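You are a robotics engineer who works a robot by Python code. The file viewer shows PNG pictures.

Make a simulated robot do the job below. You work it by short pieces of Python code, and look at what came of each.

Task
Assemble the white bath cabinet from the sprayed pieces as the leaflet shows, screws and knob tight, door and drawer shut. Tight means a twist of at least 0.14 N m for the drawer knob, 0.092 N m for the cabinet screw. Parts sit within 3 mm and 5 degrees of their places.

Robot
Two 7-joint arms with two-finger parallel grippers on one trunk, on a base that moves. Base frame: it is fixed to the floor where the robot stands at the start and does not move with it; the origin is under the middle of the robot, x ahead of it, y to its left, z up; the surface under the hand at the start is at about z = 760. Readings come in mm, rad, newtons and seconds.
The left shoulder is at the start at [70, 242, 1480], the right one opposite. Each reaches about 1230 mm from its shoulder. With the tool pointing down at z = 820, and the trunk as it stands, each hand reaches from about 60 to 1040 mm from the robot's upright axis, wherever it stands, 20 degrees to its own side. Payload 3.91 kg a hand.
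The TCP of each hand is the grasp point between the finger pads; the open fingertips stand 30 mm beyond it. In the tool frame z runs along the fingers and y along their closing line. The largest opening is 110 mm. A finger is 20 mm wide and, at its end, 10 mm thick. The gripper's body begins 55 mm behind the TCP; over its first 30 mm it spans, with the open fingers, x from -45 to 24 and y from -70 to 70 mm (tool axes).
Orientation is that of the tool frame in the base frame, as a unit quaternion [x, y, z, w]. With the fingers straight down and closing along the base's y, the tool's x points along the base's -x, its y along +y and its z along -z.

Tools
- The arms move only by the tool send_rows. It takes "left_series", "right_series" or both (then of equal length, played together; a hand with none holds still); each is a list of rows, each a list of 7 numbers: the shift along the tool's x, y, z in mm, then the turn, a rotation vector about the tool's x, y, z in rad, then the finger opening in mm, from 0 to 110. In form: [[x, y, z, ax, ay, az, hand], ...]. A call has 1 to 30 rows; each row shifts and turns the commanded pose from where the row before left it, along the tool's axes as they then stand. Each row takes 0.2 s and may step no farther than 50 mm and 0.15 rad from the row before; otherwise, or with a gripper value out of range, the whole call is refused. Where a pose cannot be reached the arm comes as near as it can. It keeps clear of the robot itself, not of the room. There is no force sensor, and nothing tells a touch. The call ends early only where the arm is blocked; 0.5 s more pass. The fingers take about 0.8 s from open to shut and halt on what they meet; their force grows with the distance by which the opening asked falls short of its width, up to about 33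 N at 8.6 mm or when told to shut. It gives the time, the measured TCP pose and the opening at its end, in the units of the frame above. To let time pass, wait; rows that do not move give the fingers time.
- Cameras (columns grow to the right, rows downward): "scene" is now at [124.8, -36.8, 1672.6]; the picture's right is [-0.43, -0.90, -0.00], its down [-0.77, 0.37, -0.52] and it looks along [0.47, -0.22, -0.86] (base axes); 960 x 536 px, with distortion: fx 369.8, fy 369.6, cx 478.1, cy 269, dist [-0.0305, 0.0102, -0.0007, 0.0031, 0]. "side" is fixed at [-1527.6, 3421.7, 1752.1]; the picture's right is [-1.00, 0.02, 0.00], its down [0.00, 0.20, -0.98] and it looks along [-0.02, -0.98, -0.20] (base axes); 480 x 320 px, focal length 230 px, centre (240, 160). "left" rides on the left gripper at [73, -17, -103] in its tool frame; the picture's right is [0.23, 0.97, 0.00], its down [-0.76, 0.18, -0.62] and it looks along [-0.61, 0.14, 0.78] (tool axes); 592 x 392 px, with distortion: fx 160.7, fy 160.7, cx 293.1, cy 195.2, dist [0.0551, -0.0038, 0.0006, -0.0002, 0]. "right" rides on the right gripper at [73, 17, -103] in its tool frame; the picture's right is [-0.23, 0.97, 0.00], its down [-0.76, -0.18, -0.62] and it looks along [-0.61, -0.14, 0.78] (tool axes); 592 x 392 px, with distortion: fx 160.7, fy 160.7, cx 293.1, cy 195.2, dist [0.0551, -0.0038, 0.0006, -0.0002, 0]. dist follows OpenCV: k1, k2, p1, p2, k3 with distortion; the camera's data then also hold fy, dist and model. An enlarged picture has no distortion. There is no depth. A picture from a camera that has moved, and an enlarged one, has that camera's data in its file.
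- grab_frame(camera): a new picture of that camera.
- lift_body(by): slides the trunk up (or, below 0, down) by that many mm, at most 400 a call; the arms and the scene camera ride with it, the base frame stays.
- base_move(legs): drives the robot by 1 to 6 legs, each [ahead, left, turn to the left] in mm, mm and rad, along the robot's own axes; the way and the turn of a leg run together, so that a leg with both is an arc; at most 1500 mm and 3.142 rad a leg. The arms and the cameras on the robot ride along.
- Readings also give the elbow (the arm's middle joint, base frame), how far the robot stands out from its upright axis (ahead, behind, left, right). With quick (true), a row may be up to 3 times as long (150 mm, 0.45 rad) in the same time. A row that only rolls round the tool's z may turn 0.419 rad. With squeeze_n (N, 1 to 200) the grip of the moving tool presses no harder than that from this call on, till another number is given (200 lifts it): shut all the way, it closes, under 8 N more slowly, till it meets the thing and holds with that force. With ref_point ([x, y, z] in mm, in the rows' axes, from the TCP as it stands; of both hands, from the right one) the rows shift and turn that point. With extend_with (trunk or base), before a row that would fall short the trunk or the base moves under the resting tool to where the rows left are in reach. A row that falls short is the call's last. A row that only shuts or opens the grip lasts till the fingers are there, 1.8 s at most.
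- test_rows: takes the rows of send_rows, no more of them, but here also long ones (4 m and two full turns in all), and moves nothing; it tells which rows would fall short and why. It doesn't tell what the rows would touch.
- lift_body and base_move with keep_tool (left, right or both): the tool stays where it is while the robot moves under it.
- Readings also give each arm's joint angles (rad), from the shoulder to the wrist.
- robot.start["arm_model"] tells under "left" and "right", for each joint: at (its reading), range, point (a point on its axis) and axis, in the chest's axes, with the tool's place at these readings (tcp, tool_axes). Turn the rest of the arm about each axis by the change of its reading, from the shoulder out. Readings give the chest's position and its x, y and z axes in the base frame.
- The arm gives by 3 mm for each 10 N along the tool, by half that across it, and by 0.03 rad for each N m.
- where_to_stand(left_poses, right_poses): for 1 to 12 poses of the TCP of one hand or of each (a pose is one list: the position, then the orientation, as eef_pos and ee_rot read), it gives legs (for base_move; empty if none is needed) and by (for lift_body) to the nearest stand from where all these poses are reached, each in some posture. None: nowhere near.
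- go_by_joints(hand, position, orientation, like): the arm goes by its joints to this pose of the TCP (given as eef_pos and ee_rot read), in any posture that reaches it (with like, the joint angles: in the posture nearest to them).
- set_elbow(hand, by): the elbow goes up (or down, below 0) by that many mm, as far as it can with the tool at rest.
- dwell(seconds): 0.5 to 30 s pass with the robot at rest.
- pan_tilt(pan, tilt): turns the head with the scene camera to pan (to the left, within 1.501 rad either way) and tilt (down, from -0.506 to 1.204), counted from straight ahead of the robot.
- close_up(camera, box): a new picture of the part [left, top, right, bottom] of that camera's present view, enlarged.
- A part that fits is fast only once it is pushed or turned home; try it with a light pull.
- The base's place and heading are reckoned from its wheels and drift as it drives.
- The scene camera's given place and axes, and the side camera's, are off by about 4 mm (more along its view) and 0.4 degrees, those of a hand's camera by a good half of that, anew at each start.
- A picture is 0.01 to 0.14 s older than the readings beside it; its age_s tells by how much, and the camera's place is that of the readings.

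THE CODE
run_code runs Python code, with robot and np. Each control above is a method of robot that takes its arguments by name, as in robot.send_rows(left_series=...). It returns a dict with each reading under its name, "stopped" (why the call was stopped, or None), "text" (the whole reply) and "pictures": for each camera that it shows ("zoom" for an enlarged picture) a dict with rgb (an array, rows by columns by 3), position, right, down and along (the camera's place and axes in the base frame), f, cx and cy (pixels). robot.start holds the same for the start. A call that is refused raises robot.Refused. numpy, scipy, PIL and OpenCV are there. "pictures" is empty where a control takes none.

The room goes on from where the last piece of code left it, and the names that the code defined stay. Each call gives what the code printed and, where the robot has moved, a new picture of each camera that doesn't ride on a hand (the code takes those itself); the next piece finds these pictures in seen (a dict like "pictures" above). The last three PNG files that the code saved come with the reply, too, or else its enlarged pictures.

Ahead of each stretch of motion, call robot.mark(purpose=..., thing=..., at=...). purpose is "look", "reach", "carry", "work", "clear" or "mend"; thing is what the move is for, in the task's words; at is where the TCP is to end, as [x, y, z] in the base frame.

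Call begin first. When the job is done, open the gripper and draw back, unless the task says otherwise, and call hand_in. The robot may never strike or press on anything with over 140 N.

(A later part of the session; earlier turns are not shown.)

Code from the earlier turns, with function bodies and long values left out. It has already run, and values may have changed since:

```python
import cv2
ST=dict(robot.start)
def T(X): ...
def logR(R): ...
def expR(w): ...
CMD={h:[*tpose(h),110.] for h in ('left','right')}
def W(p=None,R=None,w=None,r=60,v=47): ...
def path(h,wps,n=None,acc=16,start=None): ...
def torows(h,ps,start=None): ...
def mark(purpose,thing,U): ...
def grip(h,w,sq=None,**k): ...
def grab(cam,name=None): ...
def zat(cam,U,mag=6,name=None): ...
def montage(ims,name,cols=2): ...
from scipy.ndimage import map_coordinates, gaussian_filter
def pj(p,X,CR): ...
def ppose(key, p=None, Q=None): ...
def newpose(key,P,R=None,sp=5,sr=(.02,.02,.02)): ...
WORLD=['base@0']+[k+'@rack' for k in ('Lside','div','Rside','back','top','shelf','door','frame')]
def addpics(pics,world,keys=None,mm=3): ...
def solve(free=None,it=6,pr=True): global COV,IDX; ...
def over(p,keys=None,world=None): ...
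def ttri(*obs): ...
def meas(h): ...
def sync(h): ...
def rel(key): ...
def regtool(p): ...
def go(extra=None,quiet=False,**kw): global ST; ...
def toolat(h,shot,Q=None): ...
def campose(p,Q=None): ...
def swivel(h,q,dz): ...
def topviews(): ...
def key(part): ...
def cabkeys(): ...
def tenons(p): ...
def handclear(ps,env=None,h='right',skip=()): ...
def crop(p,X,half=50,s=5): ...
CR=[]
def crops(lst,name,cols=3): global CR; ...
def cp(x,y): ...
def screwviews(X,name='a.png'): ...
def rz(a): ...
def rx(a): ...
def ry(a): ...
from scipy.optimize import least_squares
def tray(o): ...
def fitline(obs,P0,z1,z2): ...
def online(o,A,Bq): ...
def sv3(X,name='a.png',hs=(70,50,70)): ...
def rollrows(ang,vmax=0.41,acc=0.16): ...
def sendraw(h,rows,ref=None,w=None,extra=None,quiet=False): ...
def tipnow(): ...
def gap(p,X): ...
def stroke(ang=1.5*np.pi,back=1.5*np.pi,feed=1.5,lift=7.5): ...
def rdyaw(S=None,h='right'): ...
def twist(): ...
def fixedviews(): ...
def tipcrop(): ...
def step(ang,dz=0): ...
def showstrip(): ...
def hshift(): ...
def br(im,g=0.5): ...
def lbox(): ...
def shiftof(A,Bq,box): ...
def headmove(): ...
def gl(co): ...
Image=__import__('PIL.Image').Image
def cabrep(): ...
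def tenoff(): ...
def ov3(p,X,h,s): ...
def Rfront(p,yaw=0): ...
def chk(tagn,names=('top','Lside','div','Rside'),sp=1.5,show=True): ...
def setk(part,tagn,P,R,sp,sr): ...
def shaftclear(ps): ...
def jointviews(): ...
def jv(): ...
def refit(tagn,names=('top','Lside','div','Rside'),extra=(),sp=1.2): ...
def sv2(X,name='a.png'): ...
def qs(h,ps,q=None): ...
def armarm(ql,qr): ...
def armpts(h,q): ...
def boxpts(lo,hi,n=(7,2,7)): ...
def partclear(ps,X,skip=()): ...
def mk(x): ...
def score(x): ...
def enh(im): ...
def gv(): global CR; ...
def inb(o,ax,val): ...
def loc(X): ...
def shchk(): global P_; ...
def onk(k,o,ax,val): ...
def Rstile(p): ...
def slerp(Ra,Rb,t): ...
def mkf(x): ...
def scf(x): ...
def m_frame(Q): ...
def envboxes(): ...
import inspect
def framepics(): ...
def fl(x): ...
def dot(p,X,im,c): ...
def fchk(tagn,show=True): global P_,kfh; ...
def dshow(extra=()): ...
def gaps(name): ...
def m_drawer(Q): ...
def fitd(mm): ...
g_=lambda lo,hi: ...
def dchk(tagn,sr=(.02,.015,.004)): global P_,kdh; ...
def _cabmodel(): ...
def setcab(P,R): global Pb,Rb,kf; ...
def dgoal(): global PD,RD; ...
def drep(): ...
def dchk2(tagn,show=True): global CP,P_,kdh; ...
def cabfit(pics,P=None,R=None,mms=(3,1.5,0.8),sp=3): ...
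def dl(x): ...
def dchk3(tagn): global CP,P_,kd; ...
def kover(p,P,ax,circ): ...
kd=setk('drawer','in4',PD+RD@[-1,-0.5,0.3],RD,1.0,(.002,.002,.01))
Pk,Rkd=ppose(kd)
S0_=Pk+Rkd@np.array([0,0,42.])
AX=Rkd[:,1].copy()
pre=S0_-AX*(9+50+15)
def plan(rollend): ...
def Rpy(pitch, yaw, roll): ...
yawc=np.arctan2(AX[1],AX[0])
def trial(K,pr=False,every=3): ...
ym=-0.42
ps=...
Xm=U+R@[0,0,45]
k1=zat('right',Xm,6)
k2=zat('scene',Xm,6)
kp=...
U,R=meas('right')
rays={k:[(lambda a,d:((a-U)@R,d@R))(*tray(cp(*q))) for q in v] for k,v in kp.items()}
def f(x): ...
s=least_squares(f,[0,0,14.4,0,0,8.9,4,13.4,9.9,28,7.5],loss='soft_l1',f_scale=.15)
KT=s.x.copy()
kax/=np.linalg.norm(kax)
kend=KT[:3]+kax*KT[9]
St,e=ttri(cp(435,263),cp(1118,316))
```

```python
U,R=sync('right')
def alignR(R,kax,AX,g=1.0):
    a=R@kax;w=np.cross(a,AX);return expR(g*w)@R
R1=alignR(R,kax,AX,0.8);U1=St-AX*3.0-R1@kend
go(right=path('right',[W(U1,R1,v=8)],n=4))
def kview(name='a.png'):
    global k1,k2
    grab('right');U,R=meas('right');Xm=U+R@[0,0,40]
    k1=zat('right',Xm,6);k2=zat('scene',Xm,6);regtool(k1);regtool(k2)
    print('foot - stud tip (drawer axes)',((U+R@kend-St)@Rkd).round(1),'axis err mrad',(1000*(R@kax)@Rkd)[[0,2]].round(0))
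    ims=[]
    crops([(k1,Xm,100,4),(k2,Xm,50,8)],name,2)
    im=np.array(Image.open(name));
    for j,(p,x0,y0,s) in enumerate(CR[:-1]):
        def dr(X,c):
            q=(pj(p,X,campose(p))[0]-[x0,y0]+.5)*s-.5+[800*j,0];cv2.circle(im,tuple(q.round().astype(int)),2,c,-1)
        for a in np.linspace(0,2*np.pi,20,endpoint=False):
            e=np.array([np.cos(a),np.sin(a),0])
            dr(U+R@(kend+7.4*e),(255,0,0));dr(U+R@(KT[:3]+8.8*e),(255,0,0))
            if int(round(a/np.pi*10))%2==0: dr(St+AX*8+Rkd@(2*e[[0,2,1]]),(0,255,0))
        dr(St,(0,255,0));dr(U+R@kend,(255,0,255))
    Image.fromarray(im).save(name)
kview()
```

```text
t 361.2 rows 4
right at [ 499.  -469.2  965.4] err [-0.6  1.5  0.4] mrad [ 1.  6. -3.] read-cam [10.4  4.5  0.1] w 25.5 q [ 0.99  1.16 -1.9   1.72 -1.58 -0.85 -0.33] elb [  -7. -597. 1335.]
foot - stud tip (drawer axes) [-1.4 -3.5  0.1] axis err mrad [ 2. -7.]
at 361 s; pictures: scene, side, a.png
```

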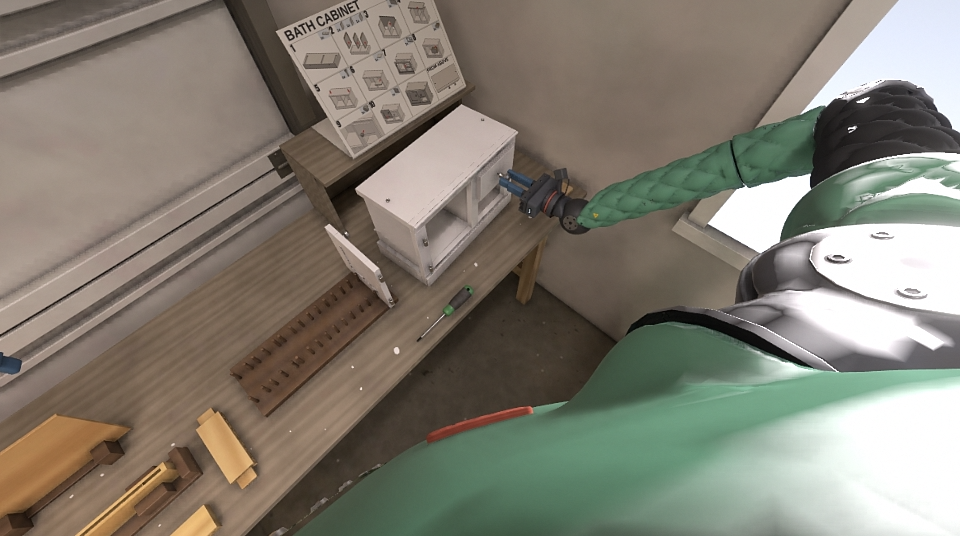

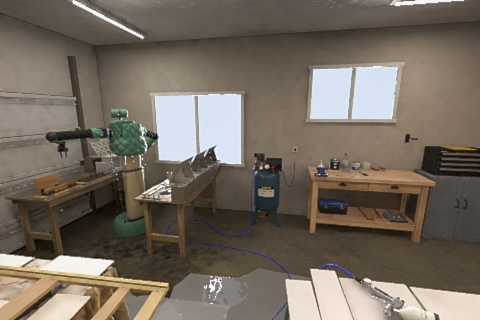

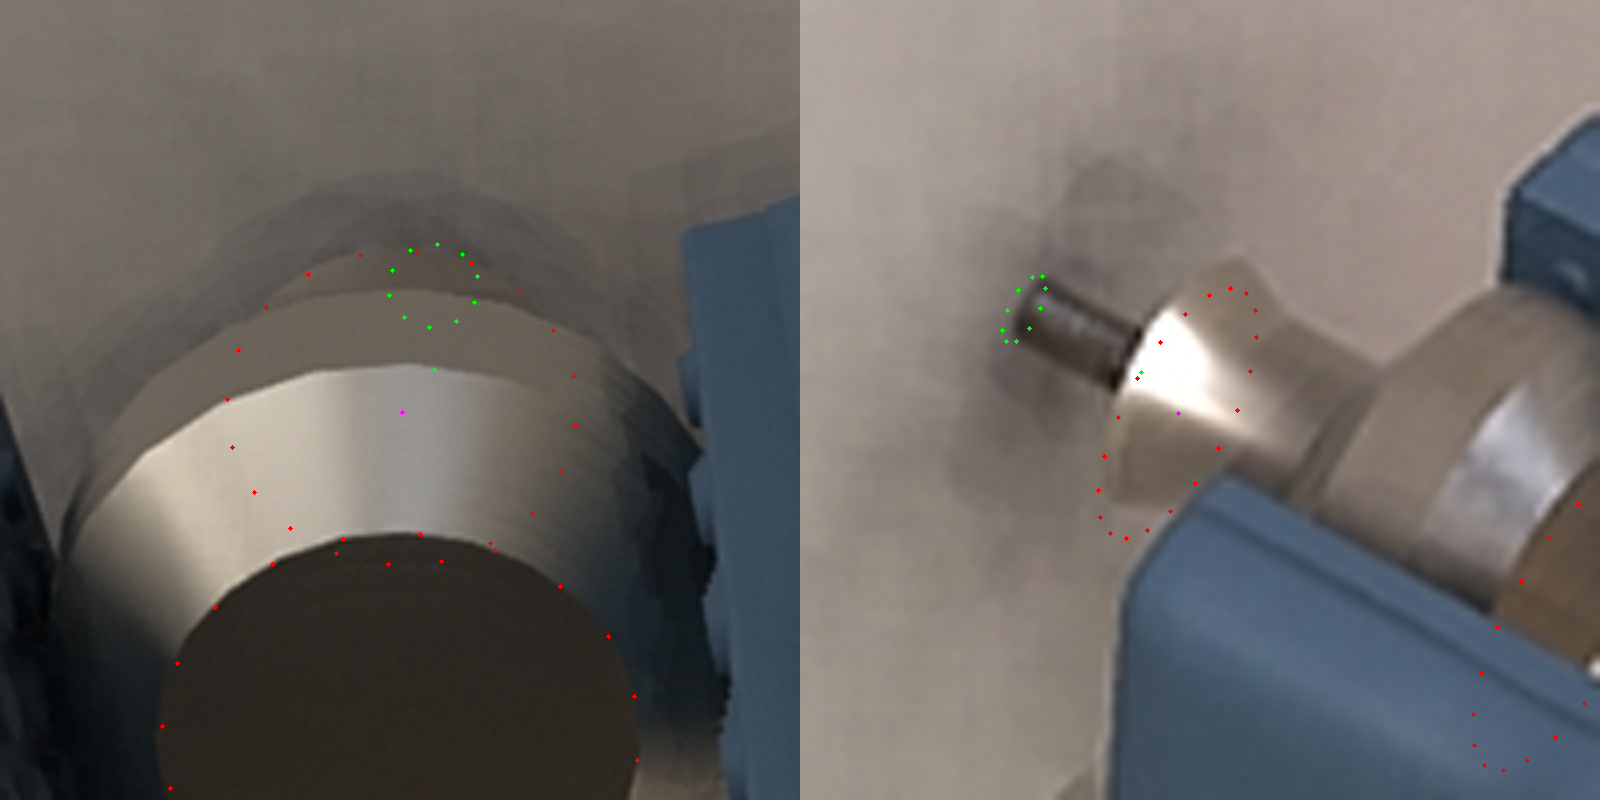

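```python
def drawer_in_tool(tagn):
    grab('right');U,R=meas('right');Pk,Rkd=ppose(kd);k='drawer@right'+tagn
    newpose(k,R.T@(Pk-U),R.T@Rkd,sp=2,sr=(.008,)*3)
    Z=[zat('right',Pk+Rkd@np.array(x,float),3) for x in ([-55,0,65],[55,0,65],[-60,0,15],[60,0,15])]
    w=[x for x in WORLD if not x.startswith('drawer')]+[k]
    for mm in (2.5,1.2,0.7): addpics(Z,w,[k],mm=mm);solve([k],it=3,pr=mm<1)
    p,r=rel(k);return p,r,Z,k
p,r,Z,k_=drawer_in_tool('k1')
print('stud tip in tool',(p+r@np.array([0,-8.1,42.2])).round(2),'axis',r[:,1].round(3),'knob end',kend.round(2))
U,R=meas('right');print('by poses',((Pk+Rkd@np.array([0,-8.1,42.2])-U)@R).round(2),((St-U)@R).round(2))
montage([over(z,[k_]) for z in Z],'a.png',2)
```

```text
n 107 median 0.84 >3: 0.0
stud tip in tool [-1.97 -0.18 44.03] axis [ 0.01 -0.01  1.  ] knob end [-1.23 -0.36 41.44]
by poses [-2.95  2.28 44.97] [-1.36  1.04 44.97]
at 361 s; pictures: a.png
```

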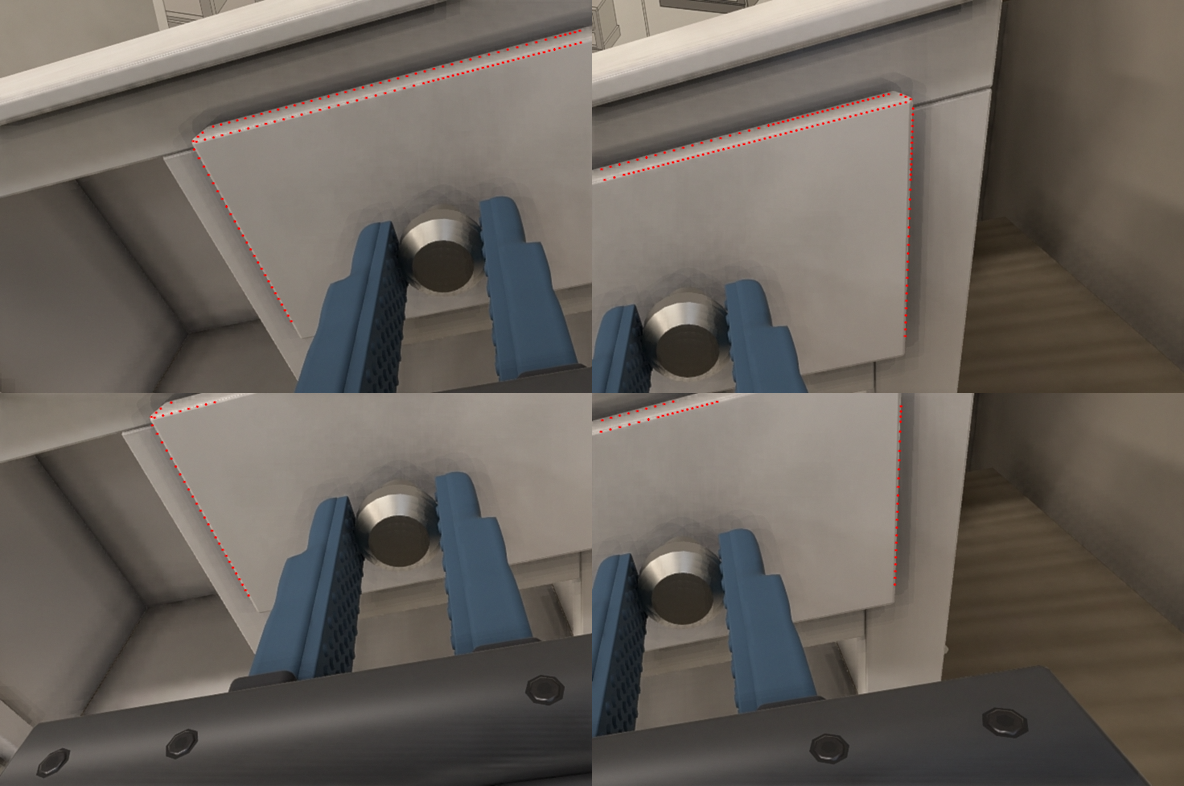

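```python
mark('work','drawer knob',S0_-AX*41.5)
sendraw('right',[[-0.3,0.1,2.0,0,0,0],[-0.2,0,2.0,0,0,0],[0,0,1.5,0,0,0],[0,0,1.0,0,0,0]])
def kdepth(tagn,show=True):
    global Z,k_
    p,r,Z,k_=drawer_in_tool(tagn);c=p+r@np.array([0,0,42.2])
    print('panel centre in tool',c.round(2),'gap foot-panel',round(c[2]-kend[2],2),'axis',(1000*r[:2,1]).round())
    U,R=meas('right');Xm=U+R@[0,0,40];k1=zat('right',Xm,6);k2=zat('scene',Xm,6);regtool(k1);regtool(k2)
    if show: crops([(k1,Xm,150,2),(k2,Xm,60,5)],'a.png',2)
    return c
c=kdepth('k2')
```

```text
t 362.6 rows 4
right at [ 506.5 -469.4  966.2] err [0.4 0.9 1.6] mrad [ 2.  6. -2.] read-cam [10.2  5.4  0.1] w 25.5 q [ 1.02  1.14 -1.93  1.72 -1.56 -0.86 -0.33] elb [  -0. -595. 1334.]
n 67 median 0.07 >3: 0.0
panel centre in tool [-4.73 -0.38 45.35] gap foot-panel 3.91 axis [-2. -7.]
at 363 s; pictures: scene, side, a.png
```

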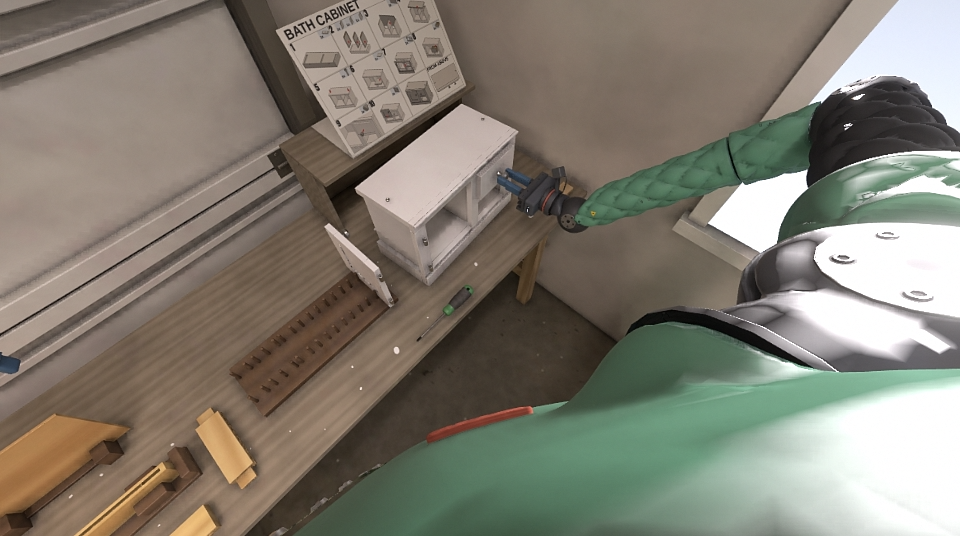

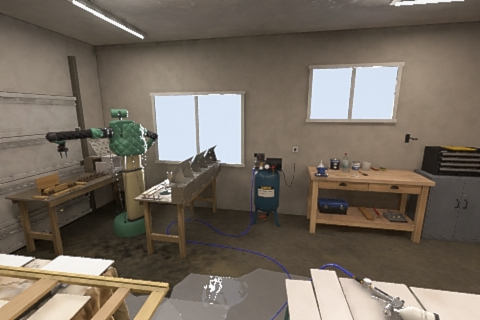

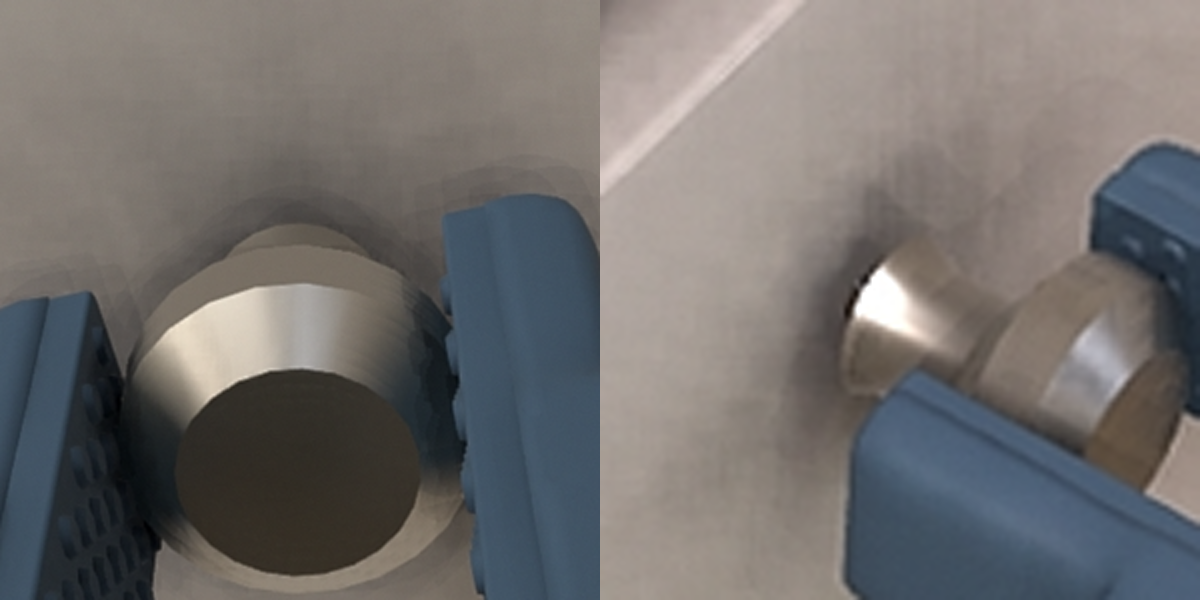

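```python
sendraw('right',[[0,0,1.5,0,0,0],[0,0,1.0,0,0,0]])
c=kdepth('k3')
print(T(ST['right_eef_pos']).round(1))
```

```text
t 363.2 rows 2
right at [ 507.8 -469.5  965.2] err [-0.8  0.6  0.6] mrad [1. 7. 2.] read-cam [9.3 5.2 1.1] w 25.5 q [ 1.02  1.14 -1.93  1.71 -1.57 -0.85 -0.33] elb [   5. -595. 1336.]
n 96 median 0.81 >3: 0.0
panel centre in tool [-1.02 -0.56 45.15] gap foot-panel 3.71 axis [ 8. -2.]
[ 517.1 -464.3  966.3]
at 363 s; pictures: scene, side, a.png
```

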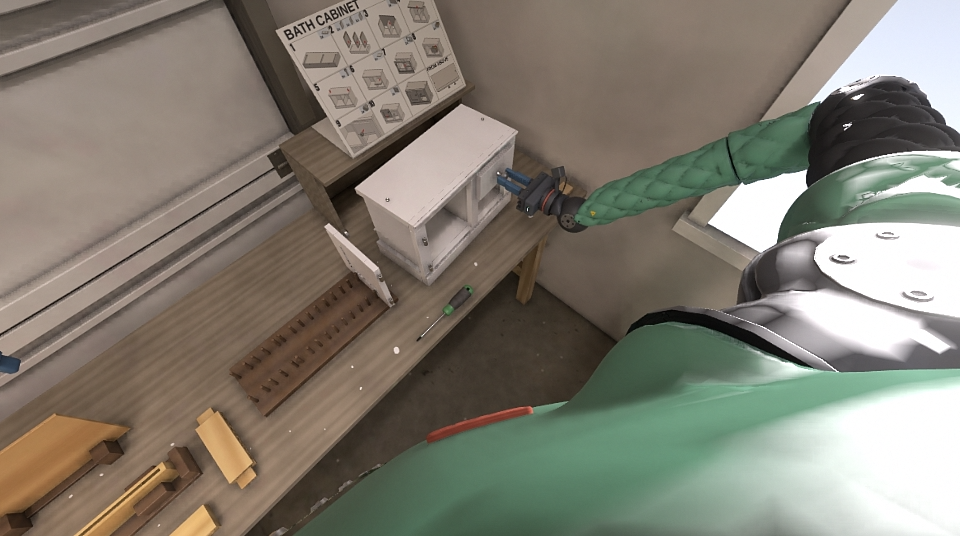

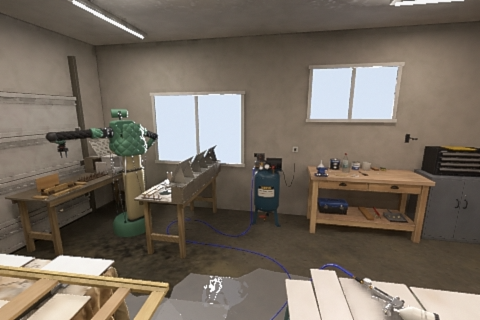

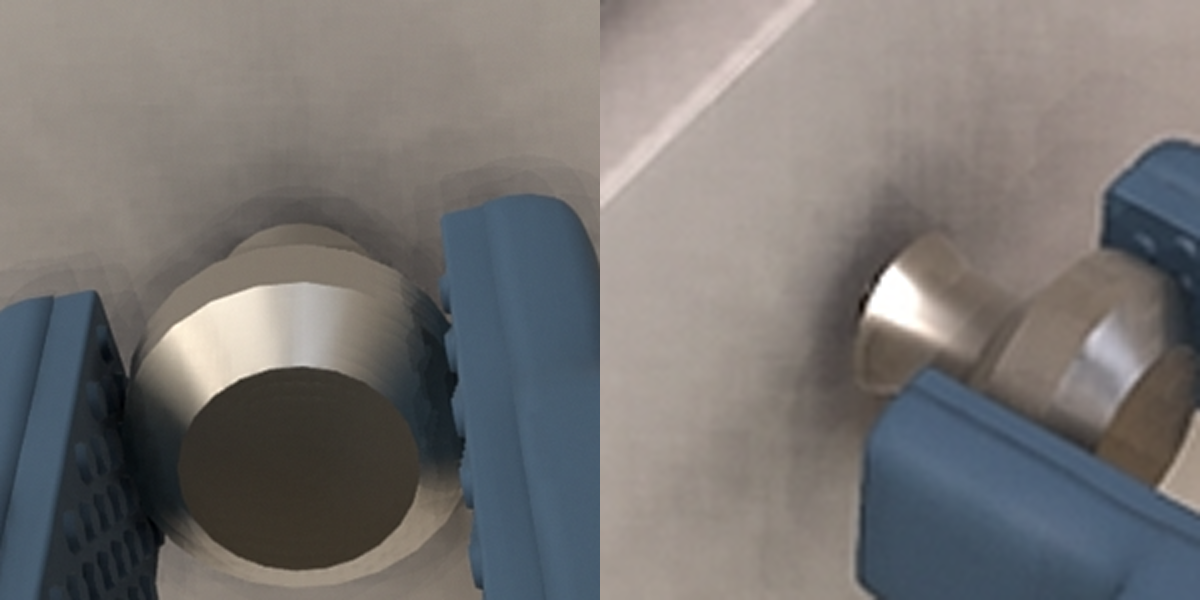

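```python
KREF=np.array([-1.1,-0.3,30.])
print(ST["right joints allow a turn about the tool's z of"] if "right joints allow a turn about the tool's z of" in ST else '')
sendraw('right',rollrows(3.1),ref=KREF)
def kgap(name='a.png',show=True):
    grab('right');U,R=meas('right');Pk,Rkd=ppose(kd);Xs=Pk+Rkd@np.array([0,-8,42.2])
    k2=zat('scene',Xs,6);regtool(k2);k1=zat('right',U+R@[0,0,40],4);regtool(k1)
    if show: crops([(k1,U+R@[0,0,35],150,2),(k2,Xs,60,5)],name,2)
    print('TCP in drawer',((U-Pk)@Rkd-[0,0,42.2]).round(1),'CMD',((CMD['right'][0]-Pk)@Rkd-[0,0,42.2]).round(1),'lag mrad',round(1000*logR(CMD['right'][1].T@R)[2],1),'q7',ST['right_joint angles'][6],'w',ST['right_width'])
    return k1,k2
kgap()
```

```text
[3.316, -2.618]
t 365.5 rows 10
right at [ 507.6 -469.8  963.1] err [-1.  -0.3  0.6] mrad [1. 1. 2.] read-cam [10.7  5.4 -0.2] w 25.5 q [ 1.01  1.14 -1.92  1.71 -1.58 -0.85  2.78] elb [   1. -598. 1332.]
TCP in drawer [ -1.2 -44.5   0.4] CMD [ -1.4 -43.5  -0.2] lag mrad 1.4 q7 2.777 w 25.5
at 366 s; pictures: scene, side, a.png
```

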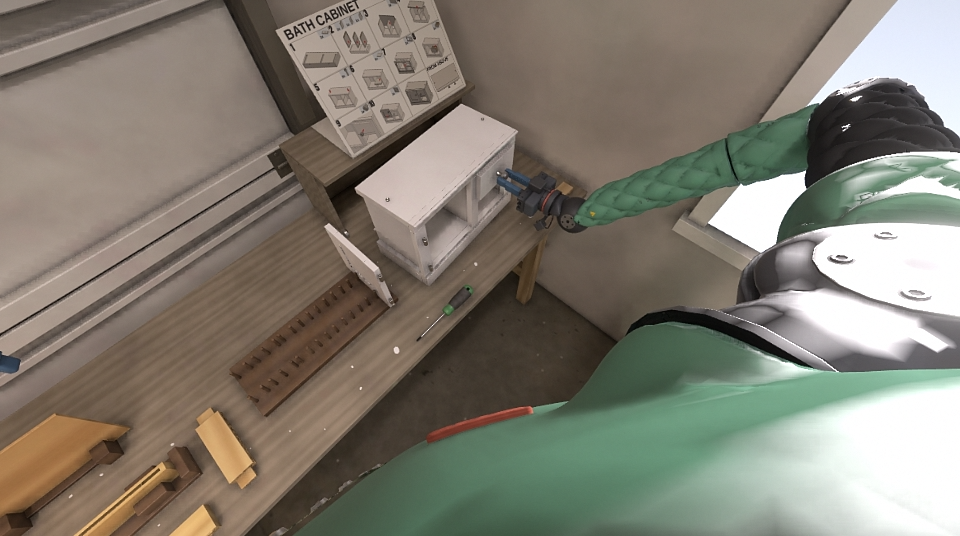

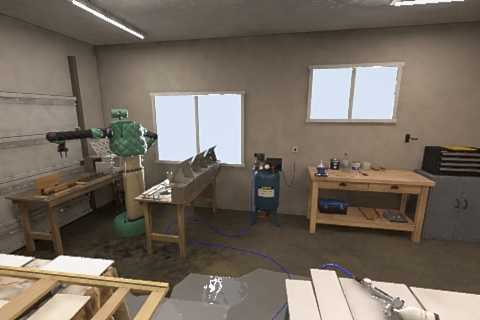

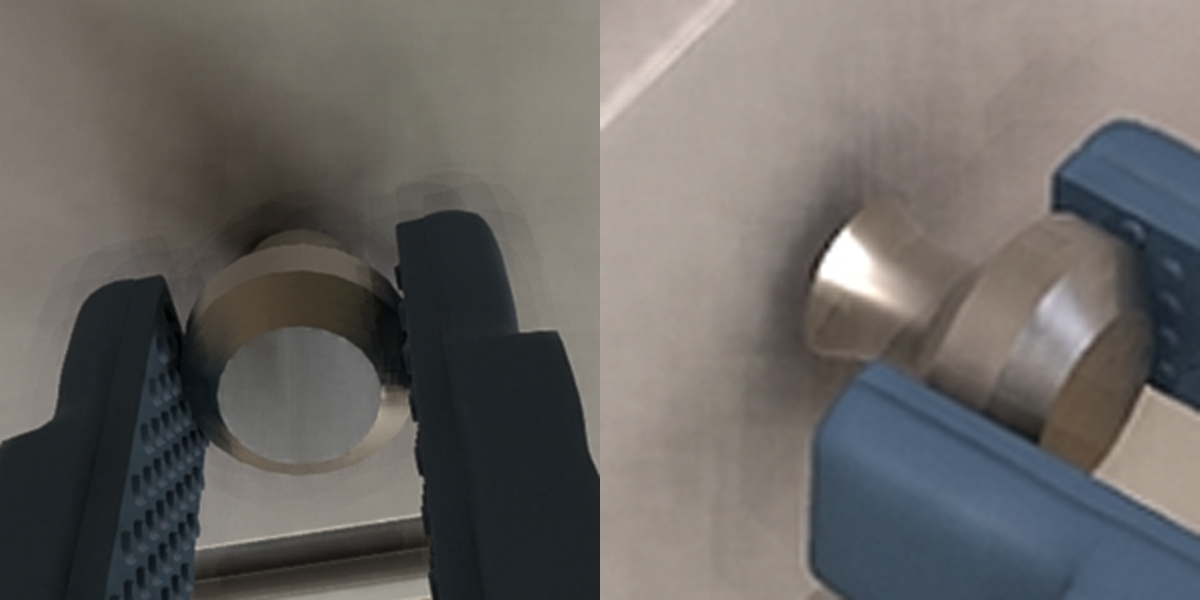

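```python
Xs=Pk+Rkd@np.array([0,-8,42.2]);a0=zat('scene',Xs,6);regtool(a0)
sendraw('right',[[0,0,-2,0,0,0],[0,0,-1.5,0,0,0]])
k1,a1=kgap(show=False)
Xc=Pk+Rkd@np.array([-72,8,84])
crops([(a0,Xs,60,5),(a1,Xs,60,5),(a0,Xc,60,5),(a1,Xc,60,5)],'a.png',2)
```

```text
t 366.1 rows 2
right at [ 507.4 -469.4  962.7] err [2.3 0.4 0.3] mrad [2. 0. 3.] read-cam [10.6  5.2  0.2] w 25.5 q [ 1.01  1.14 -1.92  1.71 -1.57 -0.85  2.78] elb [   2. -599. 1331.]
TCP in drawer [ -1.7 -44.7   0.1] CMD [ -1.5 -47.   -0.2] lag mrad 2.5 q7 2.775 w 25.5
at 366 s; pictures: scene, side, a.png
```

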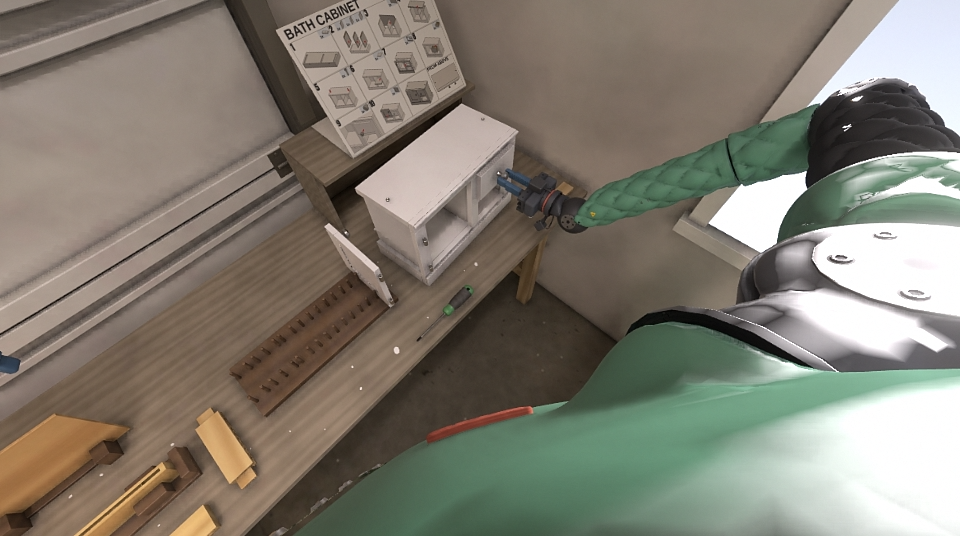

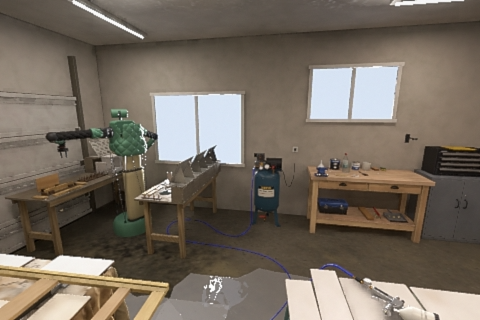

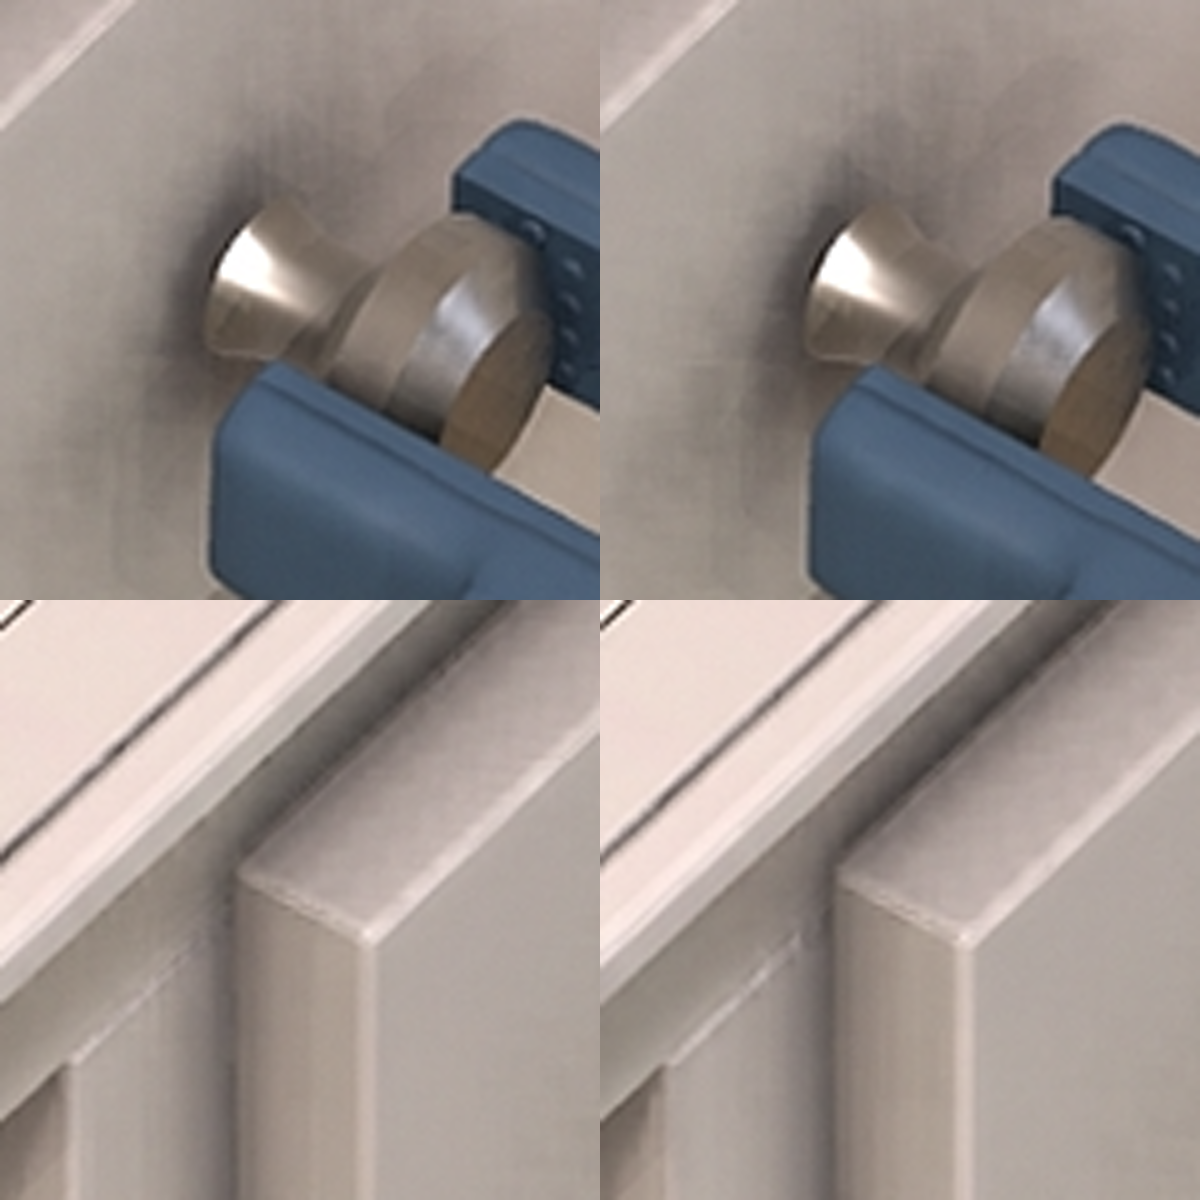

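```python
print(CMD['right'][0],meas('right')[0])
sendraw('right',[[0,0,2.6,0,0,0]],quiet=True)
def kpos(p):
    # knob foot's lit edge against the drawer's corner, along the stud's axis, by template matching in the scene zoom
    g=lambda q:cv2.cvtColor(q['rgb'],cv2.COLOR_RGB2GRAY).astype(np.float32)
    def sh(X,hf):
        c0=pj(a1,X,campose(a1))[0];c1=pj(p,X,campose(p))[0]
        A=cv2.resize(cv2.getRectSubPix(g(a1),(2*hf,2*hf),tuple(c0)),None,fx=8,fy=8,interpolation=cv2.INTER_CUBIC)
        Bq=cv2.resize(cv2.getRectSubPix(g(p),(2*hf+24,2*hf+24),tuple(c1)),None,fx=8,fy=8,interpolation=cv2.INTER_CUBIC)
        m=cv2.matchTemplate(Bq,A,cv2.TM_CCOEFF_NORMED);j=np.unravel_index(m.argmax(),m.shape);return np.array(j[::-1])/8-12,m.max()
    s1,m1=sh(Pk+Rkd@np.array([-3,-5,46.]),8);s2,m2=sh(Pk+Rkd@np.array([-72,3,84.]),16)
    d=pj(p,Xs+AX,campose(p))[0]-pj(p,Xs,campose(p))[0];n=np.array([-d[1],d[0]])
    print('knob advance %.2f mm (across %.2f), match %.2f %.2f; drawer corner px'%((s1-s2)@d/(d@d),(s1-s2)@n/(n@n),m1,m2),s2)
def unwind(ang,shift=None,sq=14):
    rows=[[0,0,0,0,0,0,36]]
    if shift is not None: rows.append([*shift,0,0,0,36])
    rows+=[r+[36] for r in rollrows(-ang)]
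    sendraw('right',rows,quiet=True)
unwind(5.6,shift=[-1.1,-0.3,0])
k1,k2=kgap();kpos(k2)
```

```text
[ 505.07 -469.79  962.4 ] [ 507.36 -469.36  962.74]
TCP in drawer [ -1.8 -44.    2.5] CMD [ -1.2 -44.4   0.9] lag mrad -4.0 q7 -2.834 w 35.6
knob advance 0.42 mm (across -0.23), match 0.58 0.99; drawer corner px [ 0.25 -0.12]
at 371 s; pictures: scene, side, a.png
```

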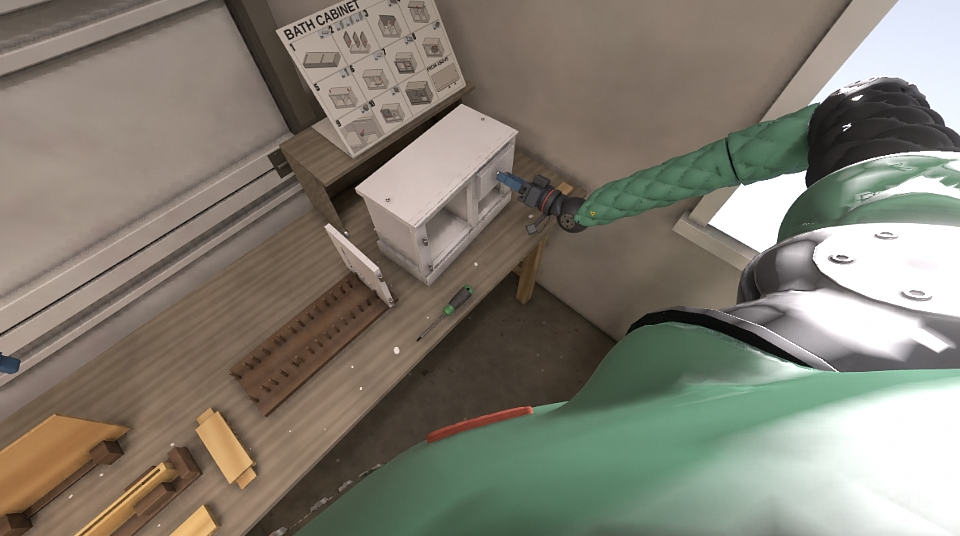

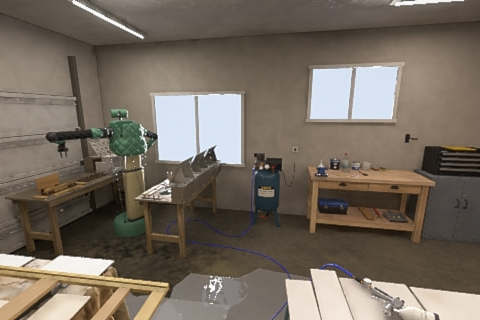

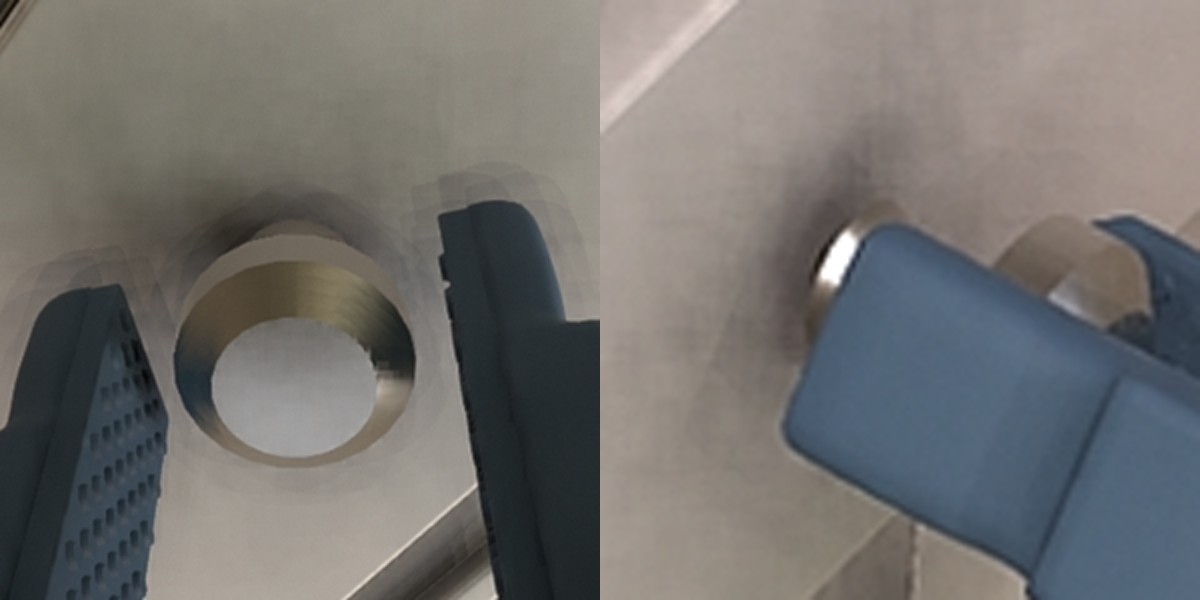

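```python
def turn(ang,sq=15,push=0.8):
    grip('right',0,sq=sq,quiet=True)
    sendraw('right',([[0,0,push,0,0,0]] if push else [])+rollrows(ang),quiet=True)
    k1,k2=kgap();kpos(k2);return k1,k2
KS=[turn(5.6,push=1.0)]
```

```text
TCP in drawer [ -2.3 -43.9   2.2] CMD [ -1.2 -43.4   0.9] lag mrad -3.1 q7 2.765 w 25.8
knob advance 0.91 mm (across 0.05), match 0.99 0.99; drawer corner px [1.   0.38]
at 376 s; pictures: scene, side, a.png
```

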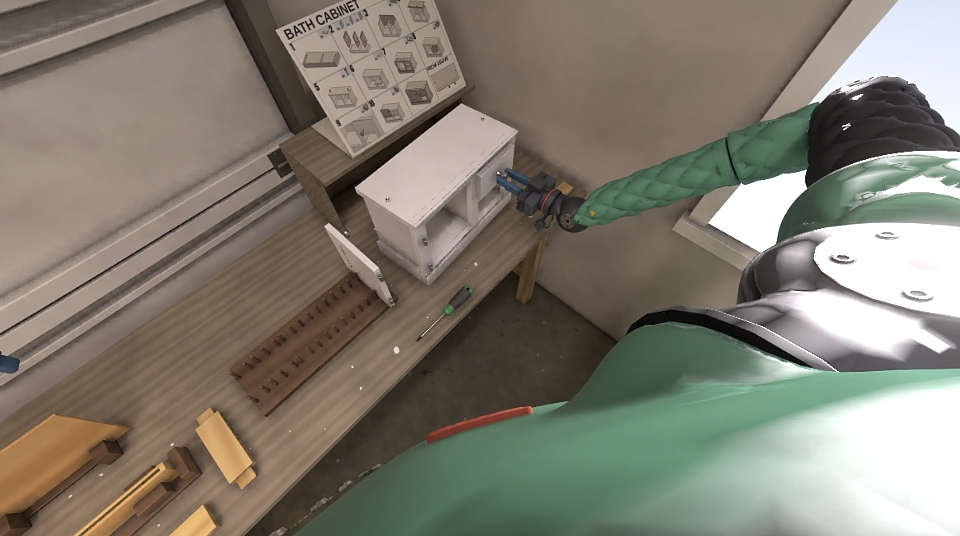

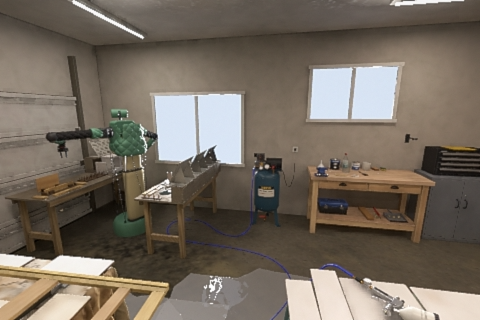

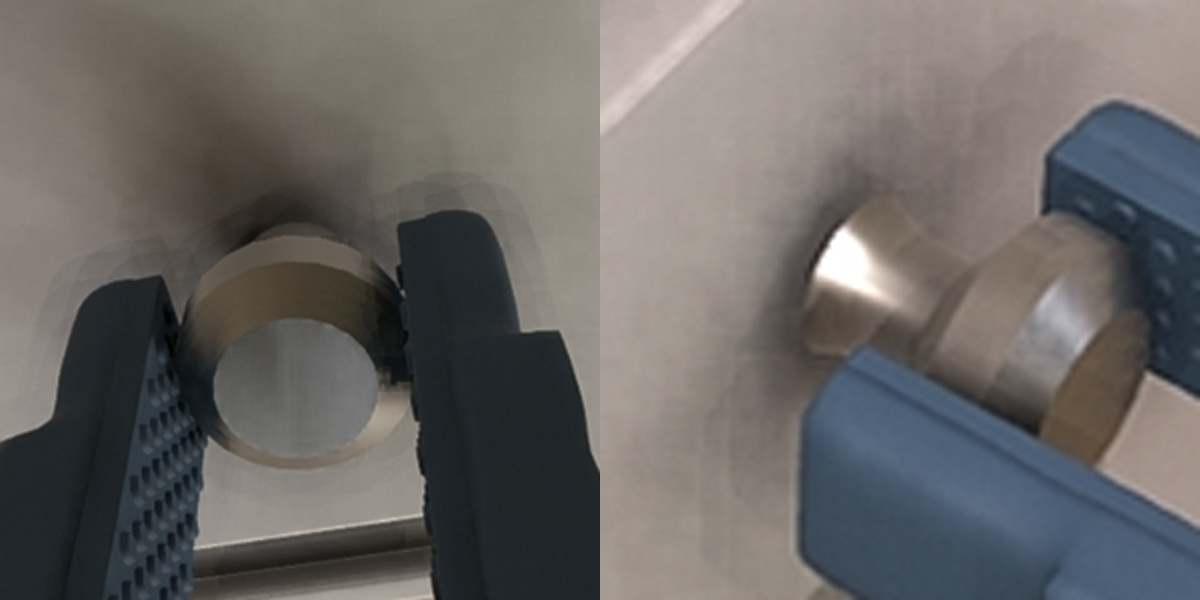

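```python
unwind(5.6);KS.append(turn(5.6,push=0.7))
```

```text
TCP in drawer [ -2.7 -44.3   2.3] CMD [ -1.2 -42.7   0.9] lag mrad 3.6 q7 2.77 w 25.5
knob advance 0.86 mm (across 0.08), match 0.99 0.99; drawer corner px [0.   0.12]
at 386 s; pictures: scene, side, a.png
```

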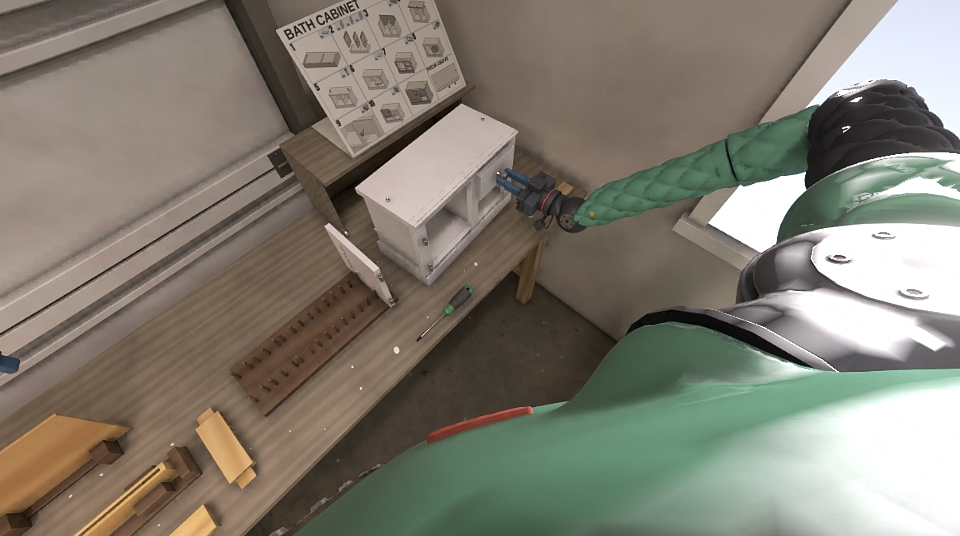

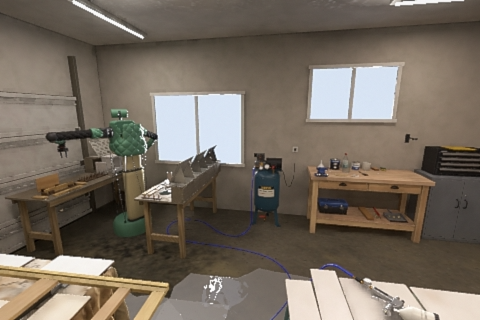

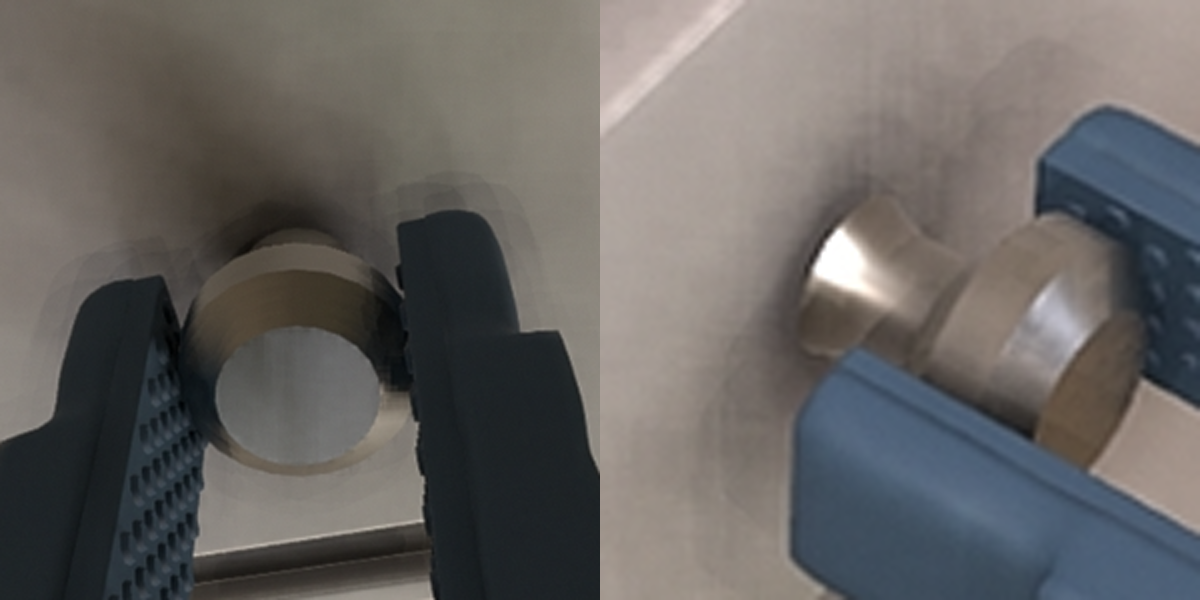

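```python
def facet(p=None):
    if p is None: grab('right');U,R=meas('right');p=zat('right',U+R@[0,0,20],6);regtool(p)
    U,R=toolat('right',p['shot']);g=gaussian_filter(p['rgb'].astype(np.float32),(0.7,0.7,0));CRp=campose(p)
    A=np.linspace(0,2*np.pi,360,endpoint=False);rr=np.arange(7.2,10.6,0.04);c=np.array([-0.6,-0.3])
    for it in range(3):
        X=np.stack([c[0]+rr[None]*np.cos(A)[:,None],c[1]+rr[None]*np.sin(A)[:,None],np.full((360,len(rr)),15.6)],-1)
        uv=pj(p,X@R.T+U,CRp)[0];pr=np.stack([map_coordinates(g[...,k],[uv[...,1],uv[...,0]],order=1) for k in range(3)],-1)
        gr=np.linalg.norm(np.gradient(pr,axis=1),axis=2);j=gr.argmax(1);wv=np.clip(gr-0.6*gr.max(1,keepdims=True),0,None)*(np.abs(np.arange(len(rr))[None]-j[:,None])<8);r=(wv*rr).sum(1)/wv.sum(1);w=np.minimum(gr.max(1),3)
        M=np.stack([np.ones(360),np.cos(A),np.sin(A),np.cos(2*A),np.sin(2*A)],1)
        for _ in range(3):
            x=np.linalg.lstsq(M*w[:,None],r*w,rcond=None)[0];res=r-M@x;w=np.minimum(gr.max(1),3)*(np.abs(res)<0.25)
        c=c+x[1:3]
    amp={n:(w*res*np.exp(-1j*n*A)).sum()/w.sum() for n in range(12,40)};n=max(amp,key=lambda k:abs(amp[k]))
    print('centre',c.round(2),'r',x[0].round(2),'sides',n,'amp %.3f'%abs(amp[n]),'corner angle %.3f rad (period %.3f)'%((-np.angle(amp[n])/n)%(2*np.pi/n),2*np.pi/n));return p
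f0=facet()
for k1_,k2_ in KS: facet(k1_)
sendraw('right',rollrows(0.11),quiet=True)
f1=facet();k1,k2=kgap(show=False);kpos(k2)
montage([f0['rgb'],f1['rgb']],'a.png',2)
```

```text
centre [-1.28 -0.61] r 9.03 sides 24 amp 0.011 corner angle 0.213 rad (period 0.262)
centre [-1.03 -0.97] r 9.47 sides 15 amp 0.019 corner angle 0.188 rad (period 0.419)
centre [-1.27 -0.67] r 9.04 sides 24 amp 0.016 corner angle 0.207 rad (period 0.262)
centre [-1.28 -0.64] r 9.04 sides 24 amp 0.012 corner angle 0.202 rad (period 0.262)
TCP in drawer [ -0.9 -42.9   1. ] CMD [ -1.2 -42.7   0.9] lag mrad -5.7 q7 2.878 w 25.5
knob advance 1.18 mm (across -0.09), match 0.99 0.99; drawer corner px [ 1.75 -1.25]
at 386 s; pictures: scene, side, a.png
```

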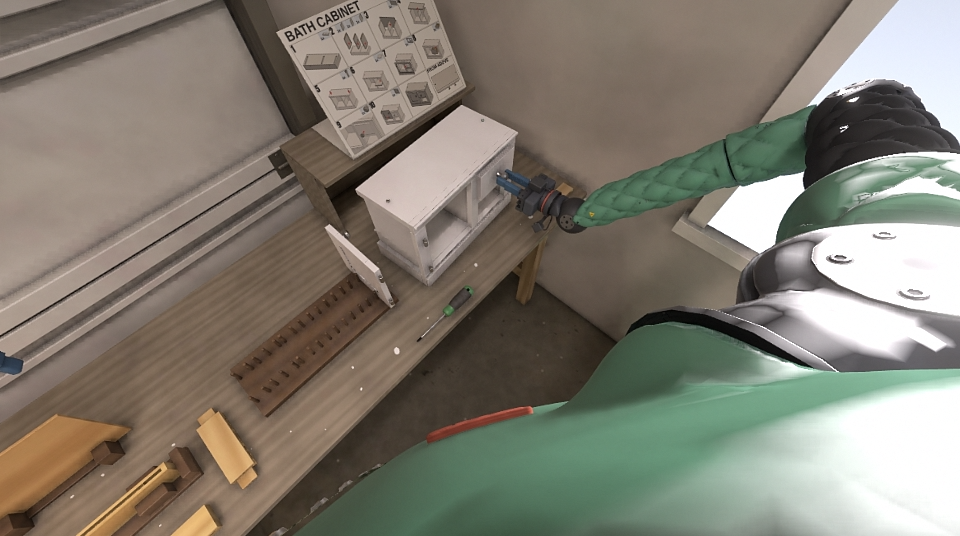

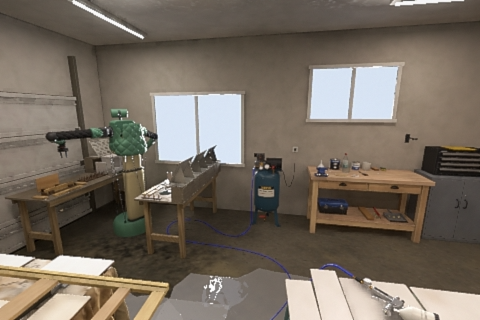

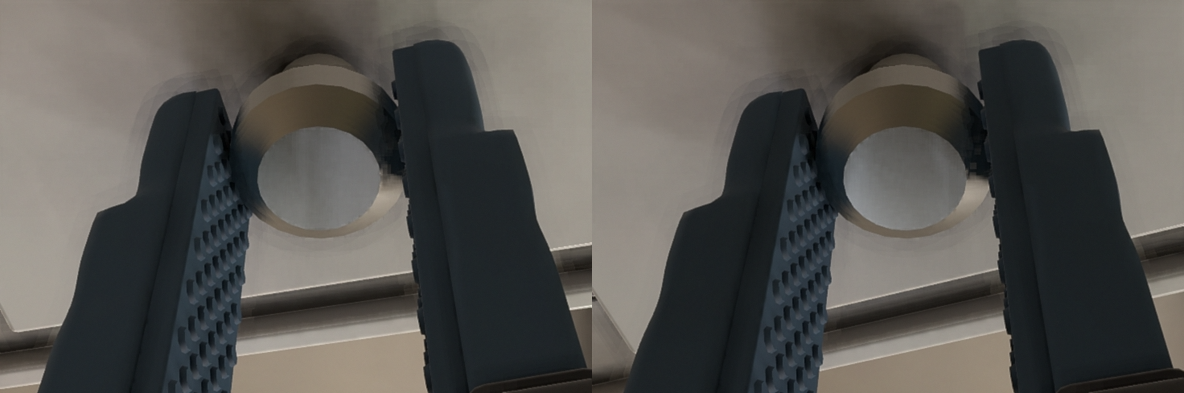

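```python
def stroke(ang=5.7,sq=15,push=0.5):
    unwind(ang);grip('right',0,sq=sq,quiet=True);facet()
    sendraw('right',([[0,0,push,0,0,0]] if push else [])+rollrows(ang),quiet=True)
    facet();k1,k2=kgap();kpos(k2);return k1,k2
KS.append(stroke())
```

```text
centre [-0.81 -0.49] r 9.01 sides 24 amp 0.011 corner angle 0.145 rad (period 0.262)
centre [-0.82 -0.52] r 9.0 sides 24 amp 0.013 corner angle 0.128 rad (period 0.262)
TCP in drawer [ -2.4 -43.7   1.1] CMD [ -1.2 -42.2   0.9] lag mrad -2.3 q7 2.875 w 26.2
knob advance 1.53 mm (across -0.07), match 0.99 0.98; drawer corner px [0.12 0.  ]
at 396 s; pictures: scene, side, a.png
```

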